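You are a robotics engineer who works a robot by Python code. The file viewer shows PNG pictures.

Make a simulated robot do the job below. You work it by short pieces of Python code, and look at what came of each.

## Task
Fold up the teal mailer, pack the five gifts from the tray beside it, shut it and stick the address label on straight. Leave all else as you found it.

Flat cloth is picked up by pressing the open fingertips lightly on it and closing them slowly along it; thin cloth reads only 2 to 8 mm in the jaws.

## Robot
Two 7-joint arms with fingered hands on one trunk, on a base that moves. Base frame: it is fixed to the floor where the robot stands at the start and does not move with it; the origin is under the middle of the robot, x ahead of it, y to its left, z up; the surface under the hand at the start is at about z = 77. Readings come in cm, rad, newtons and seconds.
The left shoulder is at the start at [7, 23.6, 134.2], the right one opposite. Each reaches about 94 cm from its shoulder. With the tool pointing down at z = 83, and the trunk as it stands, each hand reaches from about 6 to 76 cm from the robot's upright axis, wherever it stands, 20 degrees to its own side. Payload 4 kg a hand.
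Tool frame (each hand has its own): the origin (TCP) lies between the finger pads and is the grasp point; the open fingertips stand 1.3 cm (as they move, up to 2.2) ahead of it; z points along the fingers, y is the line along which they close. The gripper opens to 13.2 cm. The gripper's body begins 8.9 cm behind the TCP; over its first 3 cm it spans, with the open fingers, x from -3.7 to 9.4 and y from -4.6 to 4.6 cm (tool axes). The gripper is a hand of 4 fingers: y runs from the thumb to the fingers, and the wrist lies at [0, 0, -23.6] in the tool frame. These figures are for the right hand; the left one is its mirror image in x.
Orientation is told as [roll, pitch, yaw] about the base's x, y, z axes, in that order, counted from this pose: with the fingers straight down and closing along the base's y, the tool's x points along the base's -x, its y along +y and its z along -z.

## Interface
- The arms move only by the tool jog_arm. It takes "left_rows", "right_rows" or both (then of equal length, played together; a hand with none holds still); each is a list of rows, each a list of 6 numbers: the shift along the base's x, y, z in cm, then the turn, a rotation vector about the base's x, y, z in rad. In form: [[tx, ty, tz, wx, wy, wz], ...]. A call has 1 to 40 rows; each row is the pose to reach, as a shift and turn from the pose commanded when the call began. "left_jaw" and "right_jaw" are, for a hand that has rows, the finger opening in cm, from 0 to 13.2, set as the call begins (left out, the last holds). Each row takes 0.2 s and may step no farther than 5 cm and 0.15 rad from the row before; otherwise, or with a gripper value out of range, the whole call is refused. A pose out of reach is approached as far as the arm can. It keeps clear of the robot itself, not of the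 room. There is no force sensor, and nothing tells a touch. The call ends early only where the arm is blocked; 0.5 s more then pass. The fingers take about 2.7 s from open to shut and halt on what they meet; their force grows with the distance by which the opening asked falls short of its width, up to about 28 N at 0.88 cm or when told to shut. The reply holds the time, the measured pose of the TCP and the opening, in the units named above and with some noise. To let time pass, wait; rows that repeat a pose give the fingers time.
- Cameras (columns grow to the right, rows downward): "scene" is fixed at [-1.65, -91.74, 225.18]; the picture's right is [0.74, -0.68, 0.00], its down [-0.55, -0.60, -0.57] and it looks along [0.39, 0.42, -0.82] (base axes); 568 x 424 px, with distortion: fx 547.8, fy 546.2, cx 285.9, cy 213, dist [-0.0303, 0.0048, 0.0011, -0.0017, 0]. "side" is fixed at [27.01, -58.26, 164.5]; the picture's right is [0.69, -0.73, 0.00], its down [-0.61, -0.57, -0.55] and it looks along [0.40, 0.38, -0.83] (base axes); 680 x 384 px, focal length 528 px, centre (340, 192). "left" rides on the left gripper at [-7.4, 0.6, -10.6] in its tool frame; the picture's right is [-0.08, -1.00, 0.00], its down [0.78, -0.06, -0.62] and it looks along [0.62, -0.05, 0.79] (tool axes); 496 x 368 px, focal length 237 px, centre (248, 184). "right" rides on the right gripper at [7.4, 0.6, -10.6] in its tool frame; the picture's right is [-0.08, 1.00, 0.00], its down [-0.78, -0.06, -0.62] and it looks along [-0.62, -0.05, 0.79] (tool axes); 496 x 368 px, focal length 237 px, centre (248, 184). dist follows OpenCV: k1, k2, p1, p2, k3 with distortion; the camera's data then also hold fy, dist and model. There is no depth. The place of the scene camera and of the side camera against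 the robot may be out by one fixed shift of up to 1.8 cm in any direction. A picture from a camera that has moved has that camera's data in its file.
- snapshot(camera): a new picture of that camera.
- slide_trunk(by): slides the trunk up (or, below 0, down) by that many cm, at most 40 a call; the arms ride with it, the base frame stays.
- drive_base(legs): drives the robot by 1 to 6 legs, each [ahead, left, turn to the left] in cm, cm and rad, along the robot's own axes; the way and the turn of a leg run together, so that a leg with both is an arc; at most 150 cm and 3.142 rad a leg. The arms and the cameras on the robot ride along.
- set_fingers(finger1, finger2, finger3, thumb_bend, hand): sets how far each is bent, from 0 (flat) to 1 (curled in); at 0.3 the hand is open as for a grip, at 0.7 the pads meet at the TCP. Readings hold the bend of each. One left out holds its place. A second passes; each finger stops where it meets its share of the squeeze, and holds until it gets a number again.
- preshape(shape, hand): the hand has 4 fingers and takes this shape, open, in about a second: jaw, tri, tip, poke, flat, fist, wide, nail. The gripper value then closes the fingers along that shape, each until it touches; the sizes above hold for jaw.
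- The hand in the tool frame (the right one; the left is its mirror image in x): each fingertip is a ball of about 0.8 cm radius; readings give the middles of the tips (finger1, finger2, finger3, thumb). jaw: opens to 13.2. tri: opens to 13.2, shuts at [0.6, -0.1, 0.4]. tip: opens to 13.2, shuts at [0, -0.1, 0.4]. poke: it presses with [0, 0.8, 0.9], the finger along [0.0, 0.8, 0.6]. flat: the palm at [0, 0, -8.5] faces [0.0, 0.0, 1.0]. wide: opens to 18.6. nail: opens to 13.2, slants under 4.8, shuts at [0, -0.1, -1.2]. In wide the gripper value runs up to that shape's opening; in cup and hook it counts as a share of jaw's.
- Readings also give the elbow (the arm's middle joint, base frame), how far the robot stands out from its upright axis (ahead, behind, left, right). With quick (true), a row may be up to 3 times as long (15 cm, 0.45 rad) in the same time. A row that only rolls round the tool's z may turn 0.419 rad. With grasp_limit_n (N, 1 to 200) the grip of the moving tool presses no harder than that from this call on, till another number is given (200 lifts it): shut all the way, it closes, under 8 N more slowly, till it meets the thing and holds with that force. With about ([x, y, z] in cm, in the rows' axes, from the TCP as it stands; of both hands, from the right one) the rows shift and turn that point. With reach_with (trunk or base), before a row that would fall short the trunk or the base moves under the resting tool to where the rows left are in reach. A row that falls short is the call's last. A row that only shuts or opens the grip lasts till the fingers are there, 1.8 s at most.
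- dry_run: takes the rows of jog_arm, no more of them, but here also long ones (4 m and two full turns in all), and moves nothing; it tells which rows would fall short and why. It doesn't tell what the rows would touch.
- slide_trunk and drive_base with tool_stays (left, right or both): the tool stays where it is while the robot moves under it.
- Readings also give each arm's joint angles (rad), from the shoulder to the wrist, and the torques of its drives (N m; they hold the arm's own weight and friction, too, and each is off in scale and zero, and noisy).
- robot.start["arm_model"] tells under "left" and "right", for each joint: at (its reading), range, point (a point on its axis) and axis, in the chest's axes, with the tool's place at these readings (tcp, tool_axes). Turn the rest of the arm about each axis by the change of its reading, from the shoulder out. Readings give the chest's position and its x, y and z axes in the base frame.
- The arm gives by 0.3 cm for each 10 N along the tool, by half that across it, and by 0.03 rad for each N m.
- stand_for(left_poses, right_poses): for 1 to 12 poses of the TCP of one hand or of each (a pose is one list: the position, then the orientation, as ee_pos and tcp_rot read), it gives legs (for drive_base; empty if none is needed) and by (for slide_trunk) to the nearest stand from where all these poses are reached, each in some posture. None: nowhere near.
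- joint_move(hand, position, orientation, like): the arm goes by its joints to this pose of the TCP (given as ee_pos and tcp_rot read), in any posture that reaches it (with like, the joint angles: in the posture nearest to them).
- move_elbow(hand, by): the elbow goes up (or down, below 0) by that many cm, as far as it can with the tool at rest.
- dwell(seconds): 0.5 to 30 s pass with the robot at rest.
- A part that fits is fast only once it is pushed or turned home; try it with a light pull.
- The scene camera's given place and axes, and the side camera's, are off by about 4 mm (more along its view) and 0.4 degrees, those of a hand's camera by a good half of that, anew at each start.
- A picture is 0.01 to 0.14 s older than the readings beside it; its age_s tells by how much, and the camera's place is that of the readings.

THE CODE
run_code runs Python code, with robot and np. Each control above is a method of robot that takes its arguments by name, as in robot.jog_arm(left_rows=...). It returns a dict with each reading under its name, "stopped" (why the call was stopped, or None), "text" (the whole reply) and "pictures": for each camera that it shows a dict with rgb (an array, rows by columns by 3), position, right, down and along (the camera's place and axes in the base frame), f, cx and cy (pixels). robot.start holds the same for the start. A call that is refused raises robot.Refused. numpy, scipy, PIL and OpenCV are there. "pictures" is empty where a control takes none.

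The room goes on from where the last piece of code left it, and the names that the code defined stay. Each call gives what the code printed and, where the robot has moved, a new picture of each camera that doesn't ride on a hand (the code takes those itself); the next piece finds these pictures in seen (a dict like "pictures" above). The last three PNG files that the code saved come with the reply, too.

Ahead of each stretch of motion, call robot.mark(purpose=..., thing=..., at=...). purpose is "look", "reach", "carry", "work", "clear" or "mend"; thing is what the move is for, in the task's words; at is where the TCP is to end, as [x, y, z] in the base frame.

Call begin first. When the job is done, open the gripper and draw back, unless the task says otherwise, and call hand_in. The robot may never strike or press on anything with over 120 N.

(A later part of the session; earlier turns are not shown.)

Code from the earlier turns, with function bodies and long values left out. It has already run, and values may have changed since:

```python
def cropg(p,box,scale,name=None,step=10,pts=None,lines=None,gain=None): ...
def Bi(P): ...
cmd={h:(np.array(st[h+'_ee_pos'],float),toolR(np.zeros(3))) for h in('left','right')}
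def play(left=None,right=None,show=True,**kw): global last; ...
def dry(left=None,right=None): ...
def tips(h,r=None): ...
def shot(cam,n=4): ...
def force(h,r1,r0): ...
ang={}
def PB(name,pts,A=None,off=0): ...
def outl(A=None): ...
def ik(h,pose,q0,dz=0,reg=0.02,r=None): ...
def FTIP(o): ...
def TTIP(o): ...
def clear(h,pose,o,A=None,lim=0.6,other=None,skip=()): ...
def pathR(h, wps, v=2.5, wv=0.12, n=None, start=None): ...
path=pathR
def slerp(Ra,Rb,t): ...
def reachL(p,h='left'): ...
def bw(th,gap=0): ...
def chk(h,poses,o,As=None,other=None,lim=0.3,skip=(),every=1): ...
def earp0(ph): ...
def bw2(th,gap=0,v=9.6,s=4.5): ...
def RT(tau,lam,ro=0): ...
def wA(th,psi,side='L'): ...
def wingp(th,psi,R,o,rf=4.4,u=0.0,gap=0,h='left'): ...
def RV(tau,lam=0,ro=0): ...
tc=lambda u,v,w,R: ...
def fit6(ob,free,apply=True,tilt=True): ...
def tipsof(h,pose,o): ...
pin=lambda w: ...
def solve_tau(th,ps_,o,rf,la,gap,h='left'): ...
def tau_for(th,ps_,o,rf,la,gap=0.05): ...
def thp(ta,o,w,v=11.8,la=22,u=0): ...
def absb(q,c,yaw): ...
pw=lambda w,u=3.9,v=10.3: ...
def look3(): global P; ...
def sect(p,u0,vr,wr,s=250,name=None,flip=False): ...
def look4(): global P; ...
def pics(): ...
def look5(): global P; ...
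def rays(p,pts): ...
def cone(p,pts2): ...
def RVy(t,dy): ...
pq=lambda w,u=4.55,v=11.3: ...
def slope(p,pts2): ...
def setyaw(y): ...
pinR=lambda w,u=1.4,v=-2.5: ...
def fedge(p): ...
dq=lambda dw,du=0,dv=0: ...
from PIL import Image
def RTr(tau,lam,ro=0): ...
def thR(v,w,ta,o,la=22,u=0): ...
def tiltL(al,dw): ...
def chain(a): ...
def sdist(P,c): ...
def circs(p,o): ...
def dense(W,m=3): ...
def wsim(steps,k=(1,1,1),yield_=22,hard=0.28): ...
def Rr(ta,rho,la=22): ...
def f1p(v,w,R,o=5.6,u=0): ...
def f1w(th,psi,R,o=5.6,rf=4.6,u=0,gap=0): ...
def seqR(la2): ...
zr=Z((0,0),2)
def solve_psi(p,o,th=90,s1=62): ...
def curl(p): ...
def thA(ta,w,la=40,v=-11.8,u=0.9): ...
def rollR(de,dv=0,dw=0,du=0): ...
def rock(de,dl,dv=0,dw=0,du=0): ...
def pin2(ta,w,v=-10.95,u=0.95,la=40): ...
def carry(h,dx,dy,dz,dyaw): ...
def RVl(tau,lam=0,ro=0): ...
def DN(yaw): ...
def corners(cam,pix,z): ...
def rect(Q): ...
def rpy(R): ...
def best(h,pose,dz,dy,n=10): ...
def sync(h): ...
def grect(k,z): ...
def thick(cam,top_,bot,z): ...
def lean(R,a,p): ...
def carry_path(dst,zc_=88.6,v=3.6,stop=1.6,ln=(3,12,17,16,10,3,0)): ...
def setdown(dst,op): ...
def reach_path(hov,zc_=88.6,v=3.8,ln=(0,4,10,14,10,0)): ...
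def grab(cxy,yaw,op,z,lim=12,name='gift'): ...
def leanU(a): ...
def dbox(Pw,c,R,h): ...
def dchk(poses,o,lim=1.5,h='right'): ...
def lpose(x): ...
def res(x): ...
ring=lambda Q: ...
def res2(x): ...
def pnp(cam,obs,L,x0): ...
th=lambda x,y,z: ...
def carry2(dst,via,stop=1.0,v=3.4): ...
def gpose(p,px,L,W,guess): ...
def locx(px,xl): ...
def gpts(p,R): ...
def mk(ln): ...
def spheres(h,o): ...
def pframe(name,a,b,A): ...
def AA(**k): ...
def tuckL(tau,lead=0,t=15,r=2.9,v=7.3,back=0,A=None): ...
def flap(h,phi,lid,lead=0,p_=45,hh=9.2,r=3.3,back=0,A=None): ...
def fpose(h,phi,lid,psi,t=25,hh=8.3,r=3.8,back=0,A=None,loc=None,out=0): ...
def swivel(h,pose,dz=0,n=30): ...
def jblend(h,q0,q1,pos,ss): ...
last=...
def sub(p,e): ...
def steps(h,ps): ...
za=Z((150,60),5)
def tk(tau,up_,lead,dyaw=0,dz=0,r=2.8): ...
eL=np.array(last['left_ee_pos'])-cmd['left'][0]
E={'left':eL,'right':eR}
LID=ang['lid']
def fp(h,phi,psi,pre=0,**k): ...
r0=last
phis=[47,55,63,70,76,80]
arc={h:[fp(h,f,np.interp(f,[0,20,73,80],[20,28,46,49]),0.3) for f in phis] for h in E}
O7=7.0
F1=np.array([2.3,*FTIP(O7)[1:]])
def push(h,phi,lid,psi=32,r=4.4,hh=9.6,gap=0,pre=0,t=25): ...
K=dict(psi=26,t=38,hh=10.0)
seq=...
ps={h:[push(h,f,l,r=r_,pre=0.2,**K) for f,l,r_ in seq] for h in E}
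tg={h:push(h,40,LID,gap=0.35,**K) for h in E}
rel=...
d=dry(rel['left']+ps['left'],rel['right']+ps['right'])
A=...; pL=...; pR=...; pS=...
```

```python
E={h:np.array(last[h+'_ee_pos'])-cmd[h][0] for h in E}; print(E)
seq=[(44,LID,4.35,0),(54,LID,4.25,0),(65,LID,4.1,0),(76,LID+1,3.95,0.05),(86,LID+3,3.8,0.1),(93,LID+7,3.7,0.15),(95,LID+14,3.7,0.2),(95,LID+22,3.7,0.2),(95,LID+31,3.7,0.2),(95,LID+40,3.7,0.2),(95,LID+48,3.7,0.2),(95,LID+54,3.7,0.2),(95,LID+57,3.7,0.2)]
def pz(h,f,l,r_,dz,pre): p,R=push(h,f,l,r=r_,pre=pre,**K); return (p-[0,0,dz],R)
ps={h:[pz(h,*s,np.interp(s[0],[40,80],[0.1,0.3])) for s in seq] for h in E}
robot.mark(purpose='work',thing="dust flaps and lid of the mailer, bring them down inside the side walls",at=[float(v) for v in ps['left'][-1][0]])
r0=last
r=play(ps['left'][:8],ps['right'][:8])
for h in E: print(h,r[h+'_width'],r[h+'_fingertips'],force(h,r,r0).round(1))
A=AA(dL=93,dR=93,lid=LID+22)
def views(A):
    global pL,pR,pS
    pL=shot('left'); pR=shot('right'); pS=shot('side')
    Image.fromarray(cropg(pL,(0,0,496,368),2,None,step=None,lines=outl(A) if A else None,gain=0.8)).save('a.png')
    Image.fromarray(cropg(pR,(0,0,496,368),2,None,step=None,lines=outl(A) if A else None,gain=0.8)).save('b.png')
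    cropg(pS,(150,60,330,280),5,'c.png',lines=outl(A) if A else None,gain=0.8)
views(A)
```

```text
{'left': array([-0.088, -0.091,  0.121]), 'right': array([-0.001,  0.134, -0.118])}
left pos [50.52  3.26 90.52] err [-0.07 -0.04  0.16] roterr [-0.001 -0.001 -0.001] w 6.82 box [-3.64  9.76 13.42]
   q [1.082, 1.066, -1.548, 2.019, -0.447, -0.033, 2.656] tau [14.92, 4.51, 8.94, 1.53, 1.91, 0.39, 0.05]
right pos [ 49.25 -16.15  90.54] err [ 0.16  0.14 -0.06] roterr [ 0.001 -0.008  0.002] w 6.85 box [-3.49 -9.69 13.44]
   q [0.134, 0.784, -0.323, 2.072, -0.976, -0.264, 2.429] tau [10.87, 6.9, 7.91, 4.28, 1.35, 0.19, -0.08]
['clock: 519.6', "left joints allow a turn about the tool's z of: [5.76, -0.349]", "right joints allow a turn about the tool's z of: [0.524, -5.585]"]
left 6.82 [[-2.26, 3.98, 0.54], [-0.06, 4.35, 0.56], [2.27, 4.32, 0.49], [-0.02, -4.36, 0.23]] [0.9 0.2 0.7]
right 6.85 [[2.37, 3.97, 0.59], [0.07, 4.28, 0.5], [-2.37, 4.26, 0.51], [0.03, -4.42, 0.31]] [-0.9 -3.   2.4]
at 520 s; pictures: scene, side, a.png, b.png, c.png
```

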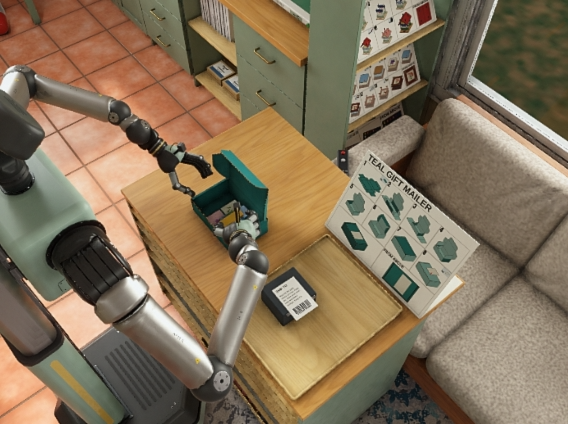

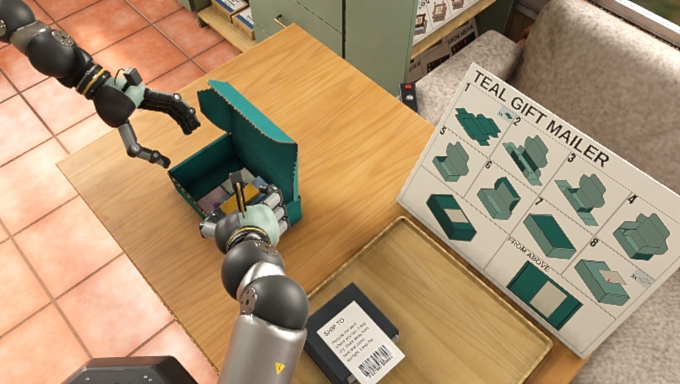

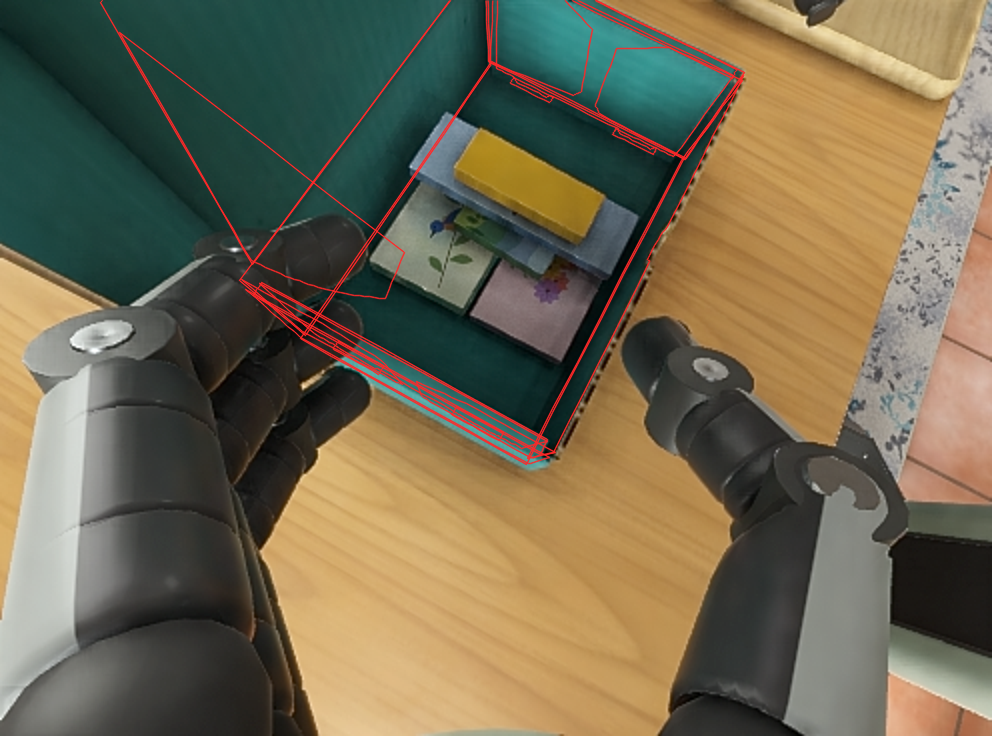

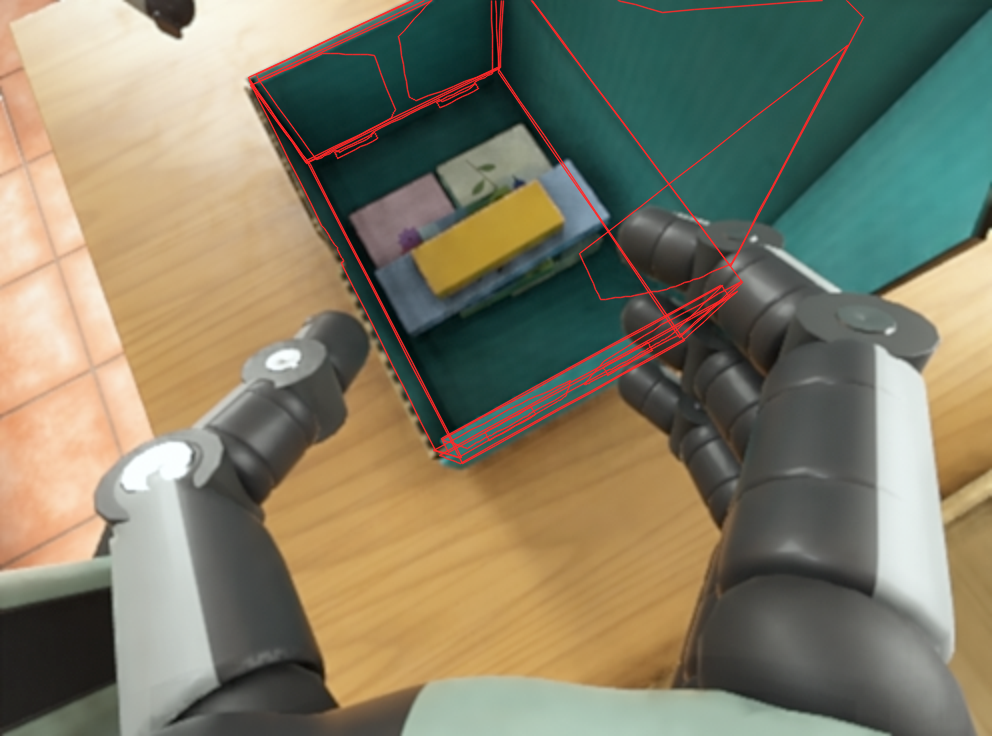

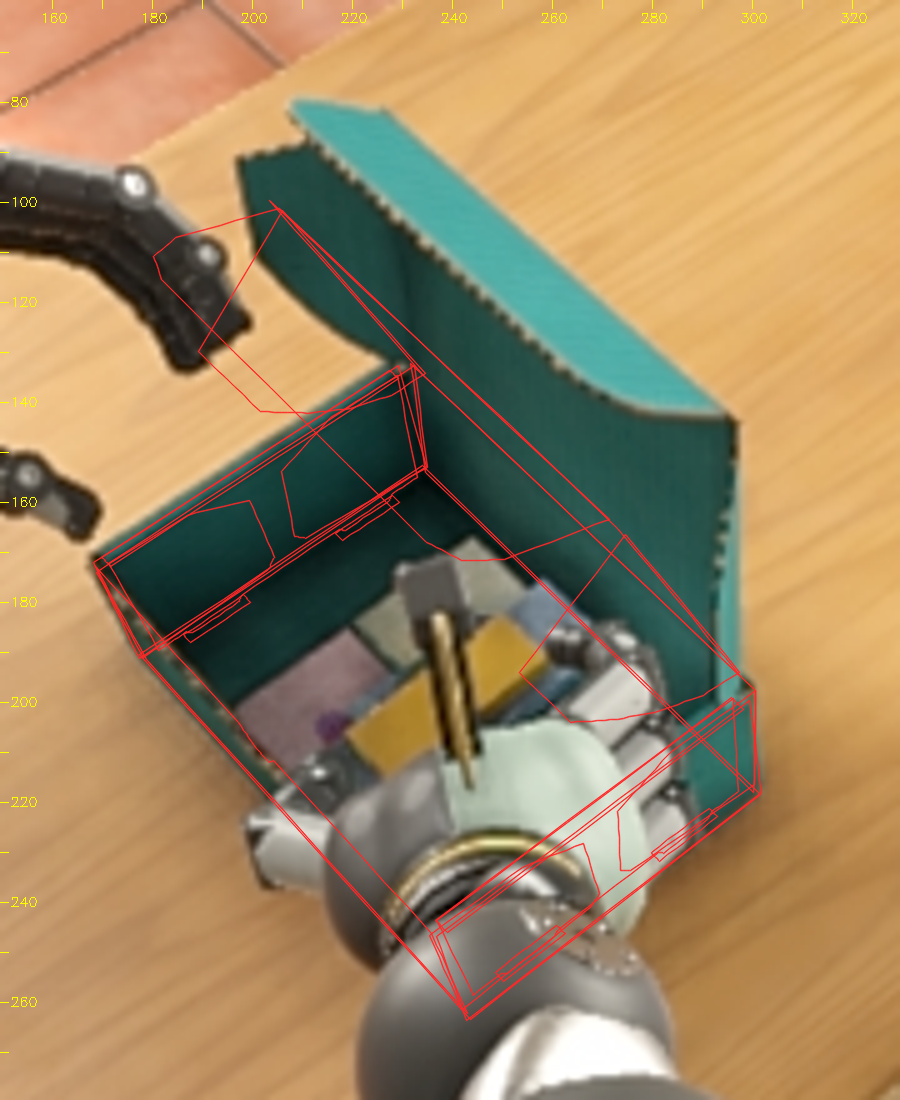

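```python
pC=shot('scene'); ang.update(dL=45,dR=45)
ob=[(pS,za(96,560),'F',(-13.5,10.5)),(pS,za(735,424),'lid',(26.85,-9.65)),(pS,za(239,159),'dL',(24.1,15.2)),(pS,za(384,111),'lid',(26.85,9.65)),(pS,za(450,270),'tuck',[(32.65,-7.3),(32.65,7.3)]),(pS,za(718,600),'dR',[(24.1,-15.2),(19.3,-15.2)]),
(pR,zr(248,82),'F',(-13.5,10.5)),(pR,zr(434,455),'F',(-13.5,-10.5)),(pR,zr(982,238),'dR',(24.1,-15.2)),(pR,zr(880,290),'dR',[(24.1,-15.2),(19.3,-15.2)]),
(pL,zr(741,75),'F',(-13.5,-10.5)),(pL,zr(558,458),'F',(-13.5,10.5)),(pL,zr(10,251),'dL',[(24.1,15.2),(19.3,15.2)]),(pL,zr(100,299),'dL',[(24.1,15.2),(19.3,15.2)])]
Bk0=ang['Bk']; c,R=fit6(ob,['F','lid','tuck','dL','dR'],apply=True,tilt=False); LID=ang['lid']
def pn(h,phi,lid,psi,t,pre=0,dz=0,back=0):
    p,R=fp(h,phi,psi,pre,lid=lid,t=t,hh=8.9,r=3.6,back=back); return (p-[0,0,dz],R)
seq=[(54,LID,51,27,0.1,0),(64,LID,55,27,0.2,0),(75,LID,59,27,0.3,0.05),(85,LID+2,63,27,0.4,0.1),(92,LID+6,66,26,0.4,0.2),(94,LID+13,67,25,0.4,0.3),(94,LID+21,67,23,0.4,0.3),(94,LID+29,67,21,0.4,0.3),(94,LID+37,67,19,0.4,0.25),(94,LID+44,67,17,0.4,0.2),(94,LID+49,67,16,0.4,0.2),(94,LID+52,67,15,0.4,0.2)]
ps={h:[pn(h,*s) for s in seq] for h in E}
g0={h:pn(h,ang['dL' if h=='left' else 'dR'],LID,47,27,back=5.0) for h in E}; g1={h:pn(h,ang['dL' if h=='left' else 'dR'],LID,47,27) for h in E}
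ap={h:pathR(h,[tc(-1.2,s*14.3,16.3,slerp(cmd[h][1],g0[h][1],0.55)),g0[h]],n=8) for h,s in(('left',1),('right',-1))}
chk('left',ap['left'],np.clip(7-np.arange(8)*0.6,4,7),lim=1.0)
for i,s in enumerate(seq):
    if i in(3,5,8,10,11):
        A=AA(dL=s[0],dR=s[0],lid=s[1]); p=pn('left',*s[:4]); print(i,Bi(p[0]).round(1),{k:v for k,v in clear('left',(p[0]+E['left'],p[1]),0.3,A,1.2,other=('right',ps['right'][i],0.3)).items() if not k.endswith('/dL')})
dry(ap['left']+[g1['left']]+ps['left'],ap['right']+[g1['right']]+ps['right'])
for h in E:
    q=np.array(last[h+'_joint angles'])
    for p in [g0[h],g1[h]]+ps[h][2::3]:
        q,e,el=ik(h,p,q); print(h,np.round(q,2),round(e,2),np.round(el))
```

```text
c [53.32 -6.72 77.1 ] yaw -3.98 roll,pitch [ 0. -0.] {'F': 88.1, 'lid': 0.3, 'tuck': 53.2, 'dL': 45.5, 'dR': 45.2} res [-0.7  1.7  0.7  1.2 -0.   1.2  0.   1.1 -0.   0.   1.   0.  -0.6 -0.2  0.1 -1.5 -0.4 -0.9  0.8  0.   2.   0.4 -0.7 -1.9 -0.5  0.   0.4  0. ]
0 [-3.4 10.3 13.5] {}
1 [-3.  11.6 14.3] {}
2 [-2.4 12.9 15.1] {}
3 [-1.6 13.9 15.9] {}
4 [-0.7 14.6 16.6] {}
5 [ 0.5 15.2 17.3] {}
6 [ 1.9 15.5 17.9] {}
7 [ 2.4 15.6 18.1] {}
3 [ 4.3 10.3 15.8] {}
5 [ 2.5  9.7 15. ] {'f1tip/lid': 1.12}
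8 [-0.5  9.7 12.3] {'f1dist/lid': 0.92, 'f1tip/lid': 0.64}
10 [-1.5  9.7 10.6] {'f1dist/lid': 0.77, 'f1tip/lid': 0.5, 'f3dist/oL': 0.9, 'f3tip/oL': 0.81, 'f3dist/sL': 0.9, 'f3tip/sL': 0.73, 'f3dist/iL': 1.01, 'f3tip/iL': 0.74}
11 [-1.7  9.7 10.1] {'f1dist/lid': 0.75, 'f1tip/lid': 0.48, 'f3tip/eFL': 1.2, 'f3dist/oL': 0.42, 'f3tip/oL': 0.34, 'f3dist/sL': 0.42, 'f3tip/sL': 0.26, 'f3dist/iL': 0.59, 'f3tip/iL': 0.28}
every row is in reach
left fingertips at the last pose, as now bent (base frame): [[55.0, 5.7, 89.3], [54.6, 6.3, 87.0], [54.1, 6.6, 84.8], [50.5, -1.4, 87.1]]
right fingertips at the last pose, as now bent (base frame): [[53.6, -19.2, 89.3], [53.0, -19.7, 87.1], [52.5, -19.9, 84.8], [50.0, -11.5, 87.1]]
left [ 0.99  1.18 -1.5   2.06 -0.13 -0.17  2.76] 0.0 [ 20.  50. 118.]
left [ 0.99  1.04 -1.51  1.93 -0.12 -0.19  2.75] 0.0 [ 24.  47. 116.]
left [ 0.91  0.98 -1.51  2.05  0.03 -0.54  2.75] 0.0 [ 24.  46. 114.]
left [ 0.8   0.91 -1.56  2.1   0.34 -0.74  2.56] 0.0 [ 24.  44. 110.]
left [ 0.65  0.89 -1.63  2.07  0.67 -0.57  2.32] 0.0 [ 22.  43. 107.]
left [ 0.57  0.85 -1.66  1.99  0.8  -0.44  2.25] 0.0 [ 20.  43. 106.]
right [-0.08  0.74 -0.09  2.13 -0.71 -0.34  2.45] 0.0 [  8. -52. 103.]
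right [ 0.05  0.64 -0.21  2.   -0.69 -0.38  2.36] 0.0 [ 11. -49. 101.]
right [-0.05  0.51 -0.27  2.12 -0.42 -0.66  2.24] 0.0 [  8. -45.  98.]
right [-0.17  0.39 -0.38  2.16 -0.02 -0.72  1.91] 0.0 [  4. -41.  96.]
right [-0.32  0.38 -0.41  2.13  0.11 -0.46  1.79] 0.0 [ -1. -40.  96.]
right [-0.37  0.37 -0.43  2.06  0.15 -0.28  1.75] 0.0 [ -2. -40.  97.]
at 520 s; pictures: scene, side
```

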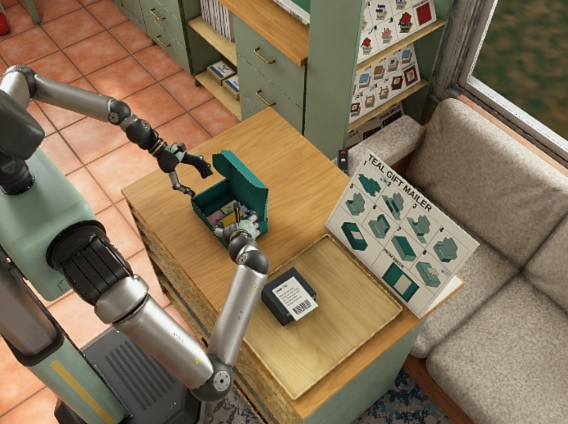

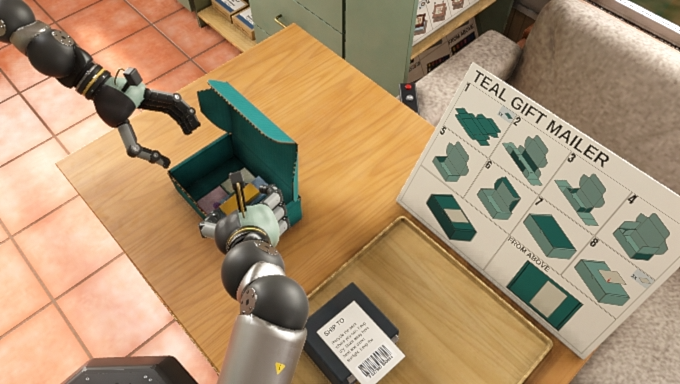

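```python
robot.mark(purpose='mend',thing="dust flaps of the mailer's lid, pinch them anew",at=[float(v) for v in g1['left'][0]])
full={h:ap[h][:-1]+path(h,[g0[h],g1[h]],n=7,start=ap[h][-2]) for h in E}
chk('left',[(p+E['left'],R) for p,R in full['left'][6:]],3.4,lim=0.7)
r=play(full['left'],full['right'],left_jaw=3.4,right_jaw=3.4)
views(ang)
```

```text
0 [ 1.8 15.4 18. ] {}
1 [ 2.2 15.5 18.2] {}
2 [ 2.9 15.5 18.2] {}
3 [ 3.6 15.2 18. ] {}
4 [ 4.3 14.7 17.7] {}
5 [ 5.  13.9 17.1] {}
6 [ 5.4 12.9 16.3] {}
7 [ 5.6 12.5 15.9] {}
left pos [59.86  5.3  93.08] err [ 0.01 -0.14  0.18] roterr [-0.001 -0.004  0.002] w 3.52 box [ 5.69 12.44 15.98]
   q [1.0, 1.049, -1.518, 1.955, -0.112, -0.202, 2.752] tau [15.14, 5.95, 8.91, 2.34, 2.29, 0.26, 0.08]
right pos [ 58.24 -19.61  93.06] err [ 0.2   0.1  -0.08] roterr [-0.006 -0.004  0.002] w 3.43 box [  5.8  -12.52  15.96]
   q [0.049, 0.661, -0.225, 2.014, -0.665, -0.386, 2.368] tau [9.9, 6.48, 7.76, 5.76, 1.53, 0.2, -0.03]
['clock: 523.0', "left joints allow a turn about the tool's z of: [5.934, -0.349]", "right joints allow a turn about the tool's z of: [1.047, -5.76]"]
at 523 s; pictures: scene, side, a.png, b.png, c.png
```

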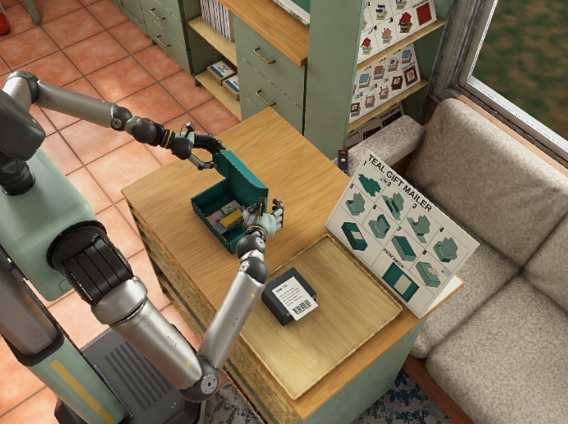

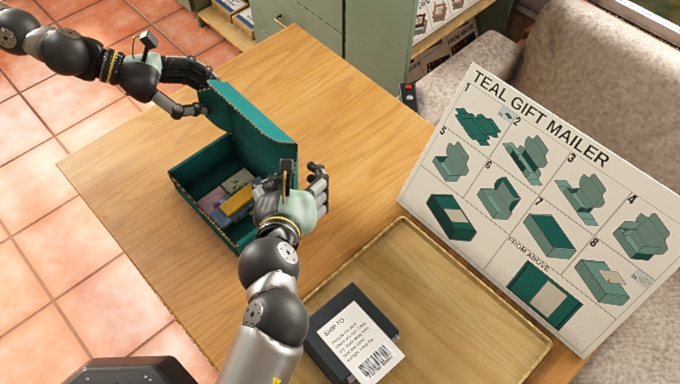

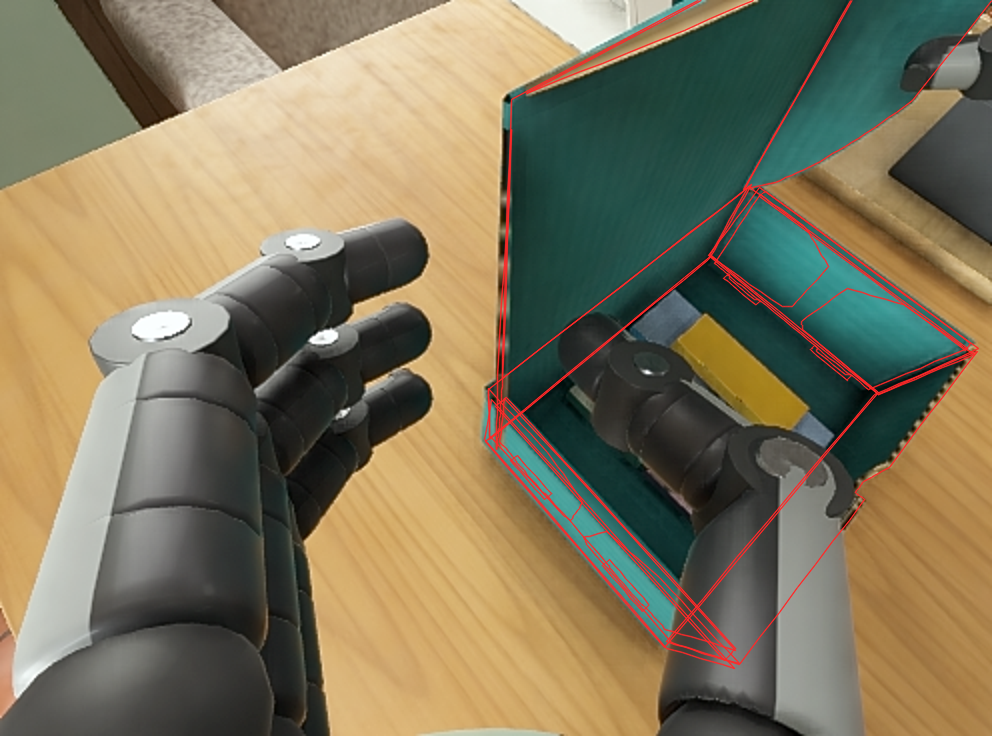

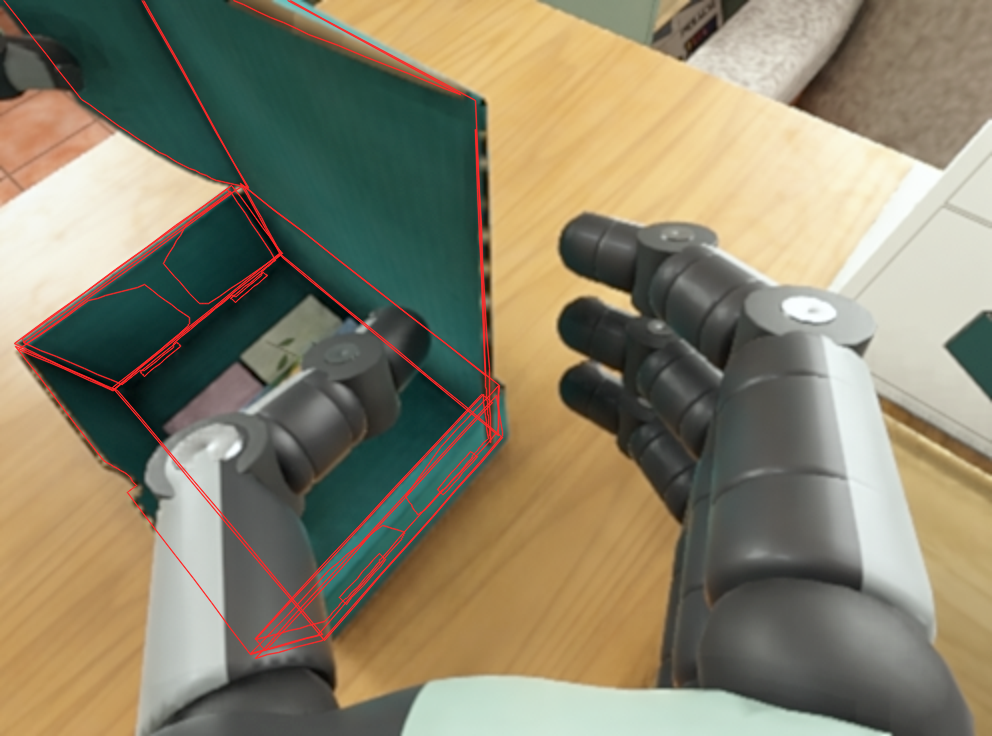

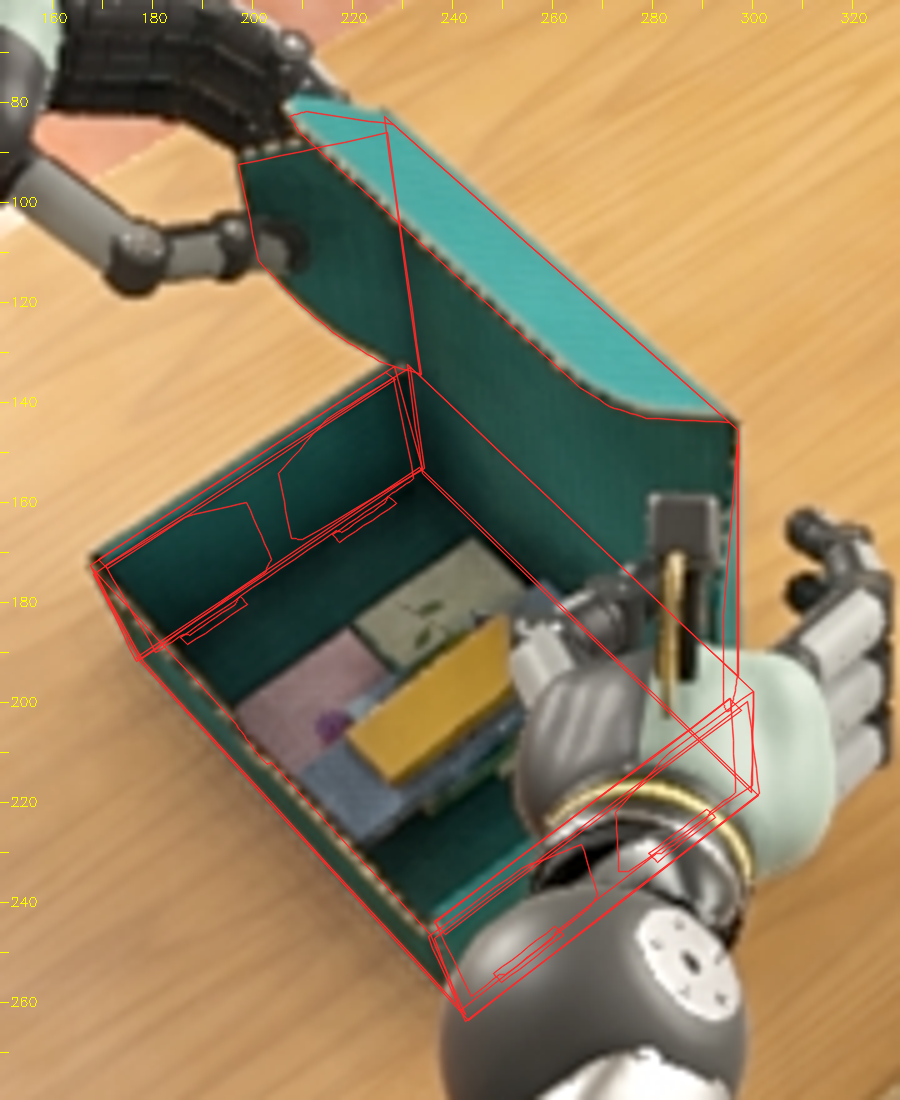

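```python
r=play([cmd['left']],[cmd['right']],left_jaw=0,right_jaw=0,grasp_limit_n=12,show=False); print(r['left_width'],r['right_width'])
if max(r['left_width'],r['right_width'])>0.6:
    r=play([cmd['left']],[cmd['right']],left_jaw=0,right_jaw=0,show=False); print(r['left_width'],r['right_width'])
r0=last
robot.mark(purpose='work',thing="dust flaps and lid of the mailer, bring them down inside the side walls",at=[float(v) for v in ps['left'][-1][0]])
print(steps('left',ps['left']))
r=play(ps['left'][:6],ps['right'][:6])
for h in E: print(h,r[h+'_width'],r[h+'_fingertips'],force(h,r,r0).round(1))
views(AA(dL=92,dR=92,lid=LID+13))
```

```text
0.0 0.07
(0.0698131700797733, 1.352680919938144)
left pos [56.71  2.89 92.51] err [0.2  0.51 0.68] roterr [-0.007 -0.013  0.017] w 0.0 box [ 2.71  9.82 15.41]
   q [0.808, 0.922, -1.576, 2.124, 0.38, -0.749, 2.546] tau [7.28, -2.42, 3.02, 6.04, -3.53, 1.93, -0.29]
right pos [ 55.55 -16.68  92.51] err [ 0.4  -0.47  0.44] roterr [ 0.001 -0.021 -0.022] w 0.03 box [ 2.91 -9.78 15.41]
   q [-0.157, 0.428, -0.426, 2.176, 0.065, -0.719, 1.906] tau [2.74, -1.27, -4.67, 5.09, -3.04, 0.16, -0.32]
['clock: 526.9', "left joints allow a turn about the tool's z of: [5.934, -0.524]", "right joints allow a turn about the tool's z of: [1.396, -5.411]"]
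left 0.0 [[-2.25, 1.03, 0.57], [-0.03, 0.59, 0.65], [2.27, 0.31, 0.36], [0.02, -1.21, 0.37]] [ 2.9 17.5 15.5]
right 0.03 [[2.33, 1.19, 0.63], [0.03, 0.7, 0.44], [-2.32, 0.28, 0.49], [-0.05, -1.12, 0.3]] [  4.6 -18.    9. ]
at 527 s; pictures: scene, side, a.png, b.png, c.png
```

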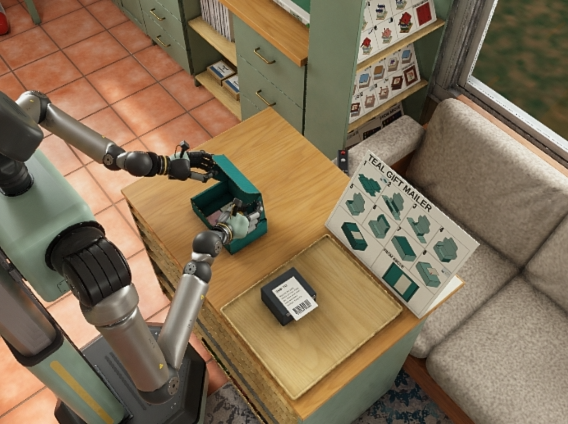

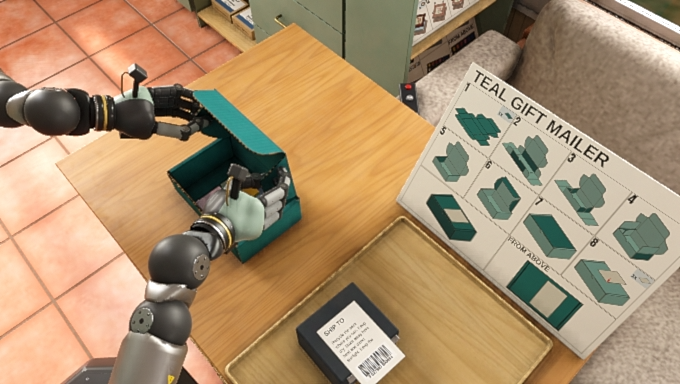

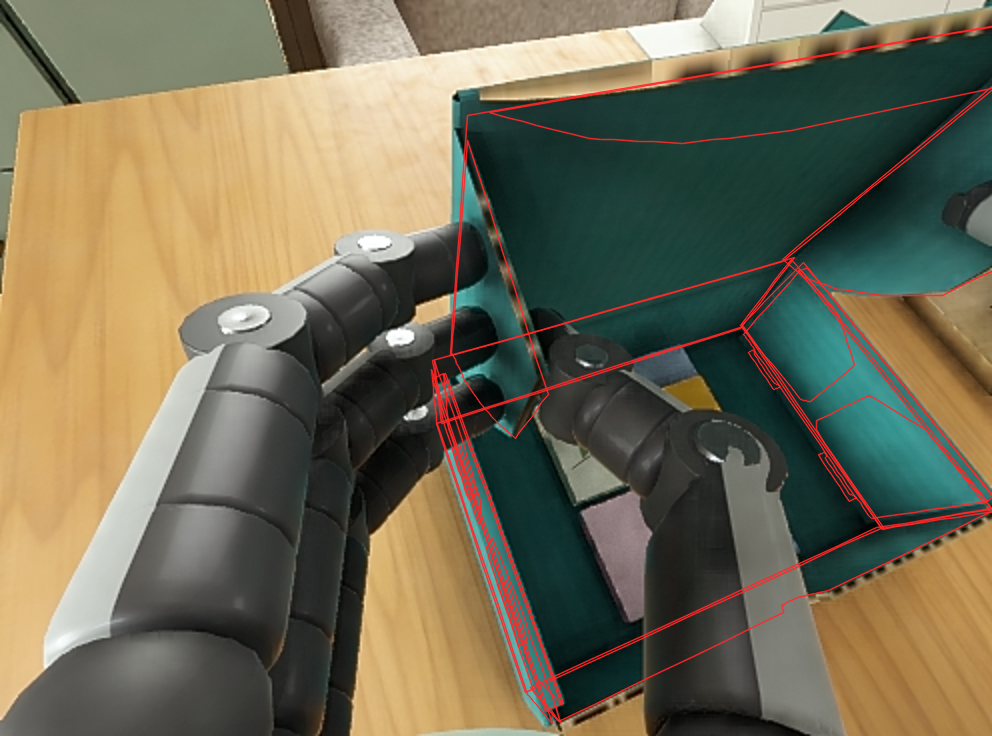

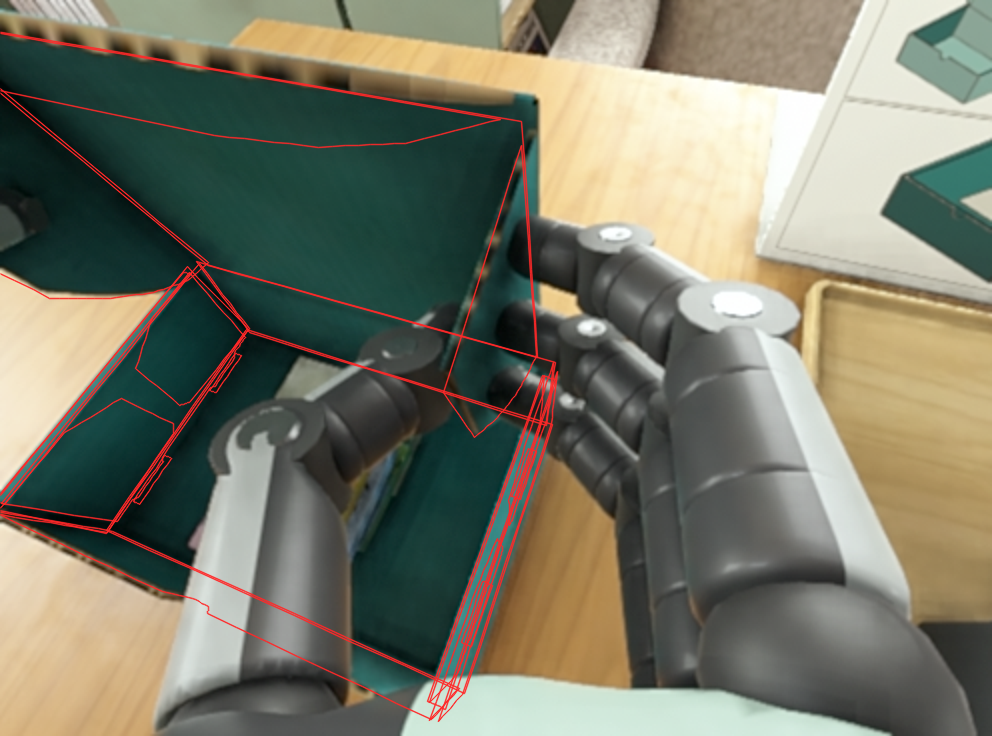

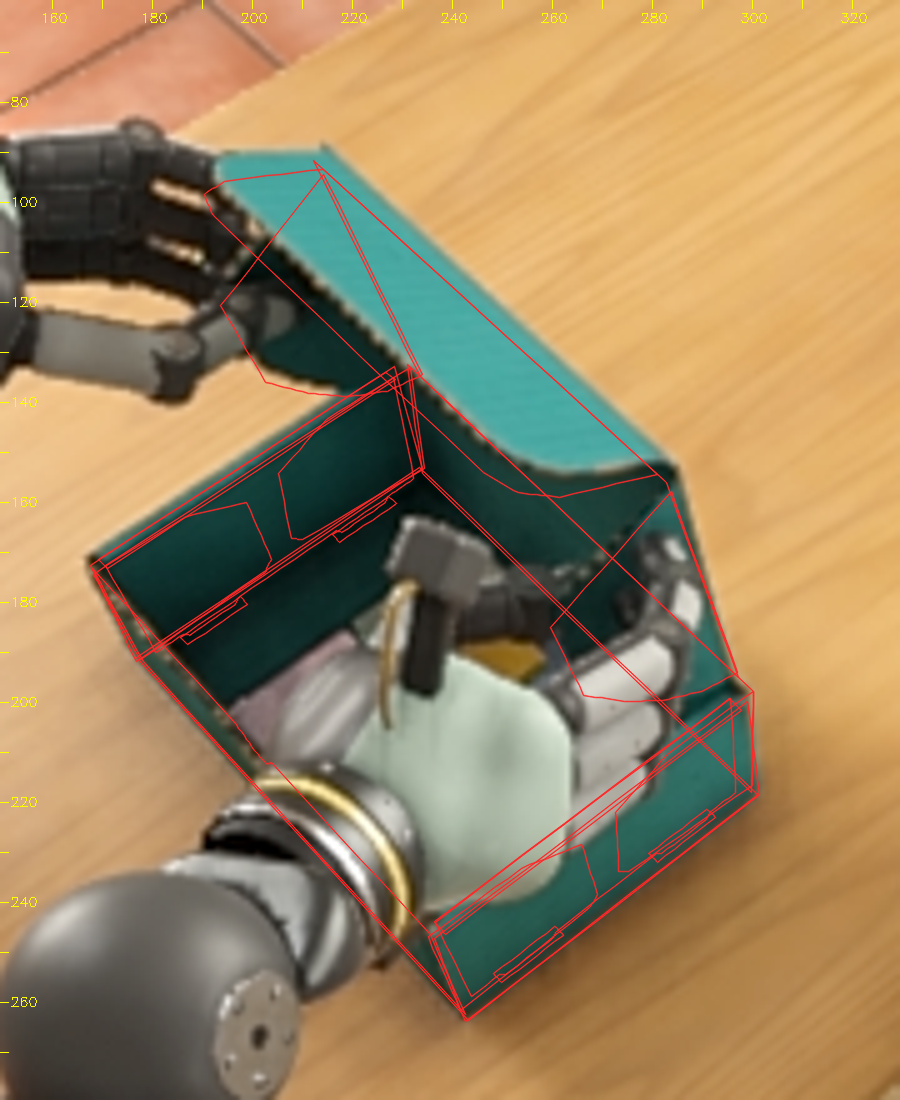

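```python
seq2=[(95,LID+20,67,22,0.4,0.2),(95,LID+28,67,19,0.4,0.1),(95,LID+36,67,16,0.4,0.0),(95,LID+43,67,14,0.4,0.0),(95,LID+49,67,12,0.4,0.0),(95,LID+53,67,11,0.4,0.0)]
ps2={h:[pn(h,*s) for s in seq2] for h in E}
s=seq2[-1]; A=AA(dL=92,dR=92,lid=s[1]); p=pn('left',*s[:4]); print({k:v for k,v in clear('left',(p[0]+E['left'],p[1]),0.3,A,1.2).items() if not k.endswith('/dL')})
d=dry(ps2['left'],ps2['right'])
if 'every row' in d['text']:
    r=play(ps2['left'],ps2['right'])
    for h in E: print(h,r[h+'_width'],r[h+'_fingertips'],force(h,r,r0).round(1),Bi(tips(h)).round(1))
    views(AA(dL=92,dR=92,lid=LID+51))
```

```text
{'f1dist/lid': 0.81, 'f1tip/lid': 0.52, 'f3dist/eFL': 1.06, 'f3tip/eFL': 1.08, 'f3dist/oL': 0.2, 'f3tip/oL': 0.2, 'f3dist/sL': 0.19, 'f3tip/sL': 0.06, 'f3dist/iL': 0.35, 'f3tip/iL': 0.07}
every row is in reach
left fingertips at the last pose, as now bent (base frame): [[53.5, 3.1, 89.3], [53.0, 2.9, 87.1], [52.3, 2.9, 84.9], [52.0, 1.4, 87.1]]
right fingertips at the last pose, as now bent (base frame): [[52.4, -16.5, 89.3], [51.8, -16.2, 87.1], [51.2, -16.0, 84.8], [51.0, -14.6, 87.1]]
left pos [52.2   3.09 87.49] err [-0.04  0.46  0.46] roterr [-0.007 -0.015  0.018] w 0.0 box [-1.8   9.71 10.39]
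   q [0.548, 0.833, -1.688, 1.957, 0.911, -0.347, 2.217] tau [7.83, -0.95, 3.3, 5.85, -3.94, 1.32, -0.09]
right pos [ 51.05 -16.22  87.47] err [ 0.17 -0.36  0.2 ] roterr [ 0.001 -0.023 -0.022] w 0.07 box [-1.61 -9.64 10.37]
   q [-0.349, 0.414, -0.501, 2.016, 0.271, -0.152, 1.763] tau [1.98, -0.61, -3.41, 5.74, -3.33, -0.37, -0.15]
['clock: 528.6', "left joints allow a turn about the tool's z of: [5.411, -0.698]", "right joints allow a turn about the tool's z of: [1.571, -5.061]"]
left 0.0 [[-2.31, 0.84, 0.42], [0.05, 0.71, 0.64], [2.34, 0.4, 0.51], [-0.02, -1.12, 0.41]] [ 5.6 16.5  9.9] [[-0.7 10.2 12.6]
 [-1.  10.1 10.2]
 [-1.6 10.   8. ]
 [-1.8  8.5 10.3]]
right 0.07 [[2.23, 1.15, 0.58], [0.03, 0.7, 0.44], [-2.37, 0.41, 0.47], [-0.05, -1.12, 0.3]] [ 11.6 -13.2   4.9] [[ -0.3 -10.3  12.5]
 [ -0.9 -10.1  10.3]
 [ -1.4 -10.    8. ]
 [ -1.8  -8.5  10.3]]
at 529 s; pictures: scene, side, a.png, b.png, c.png
```

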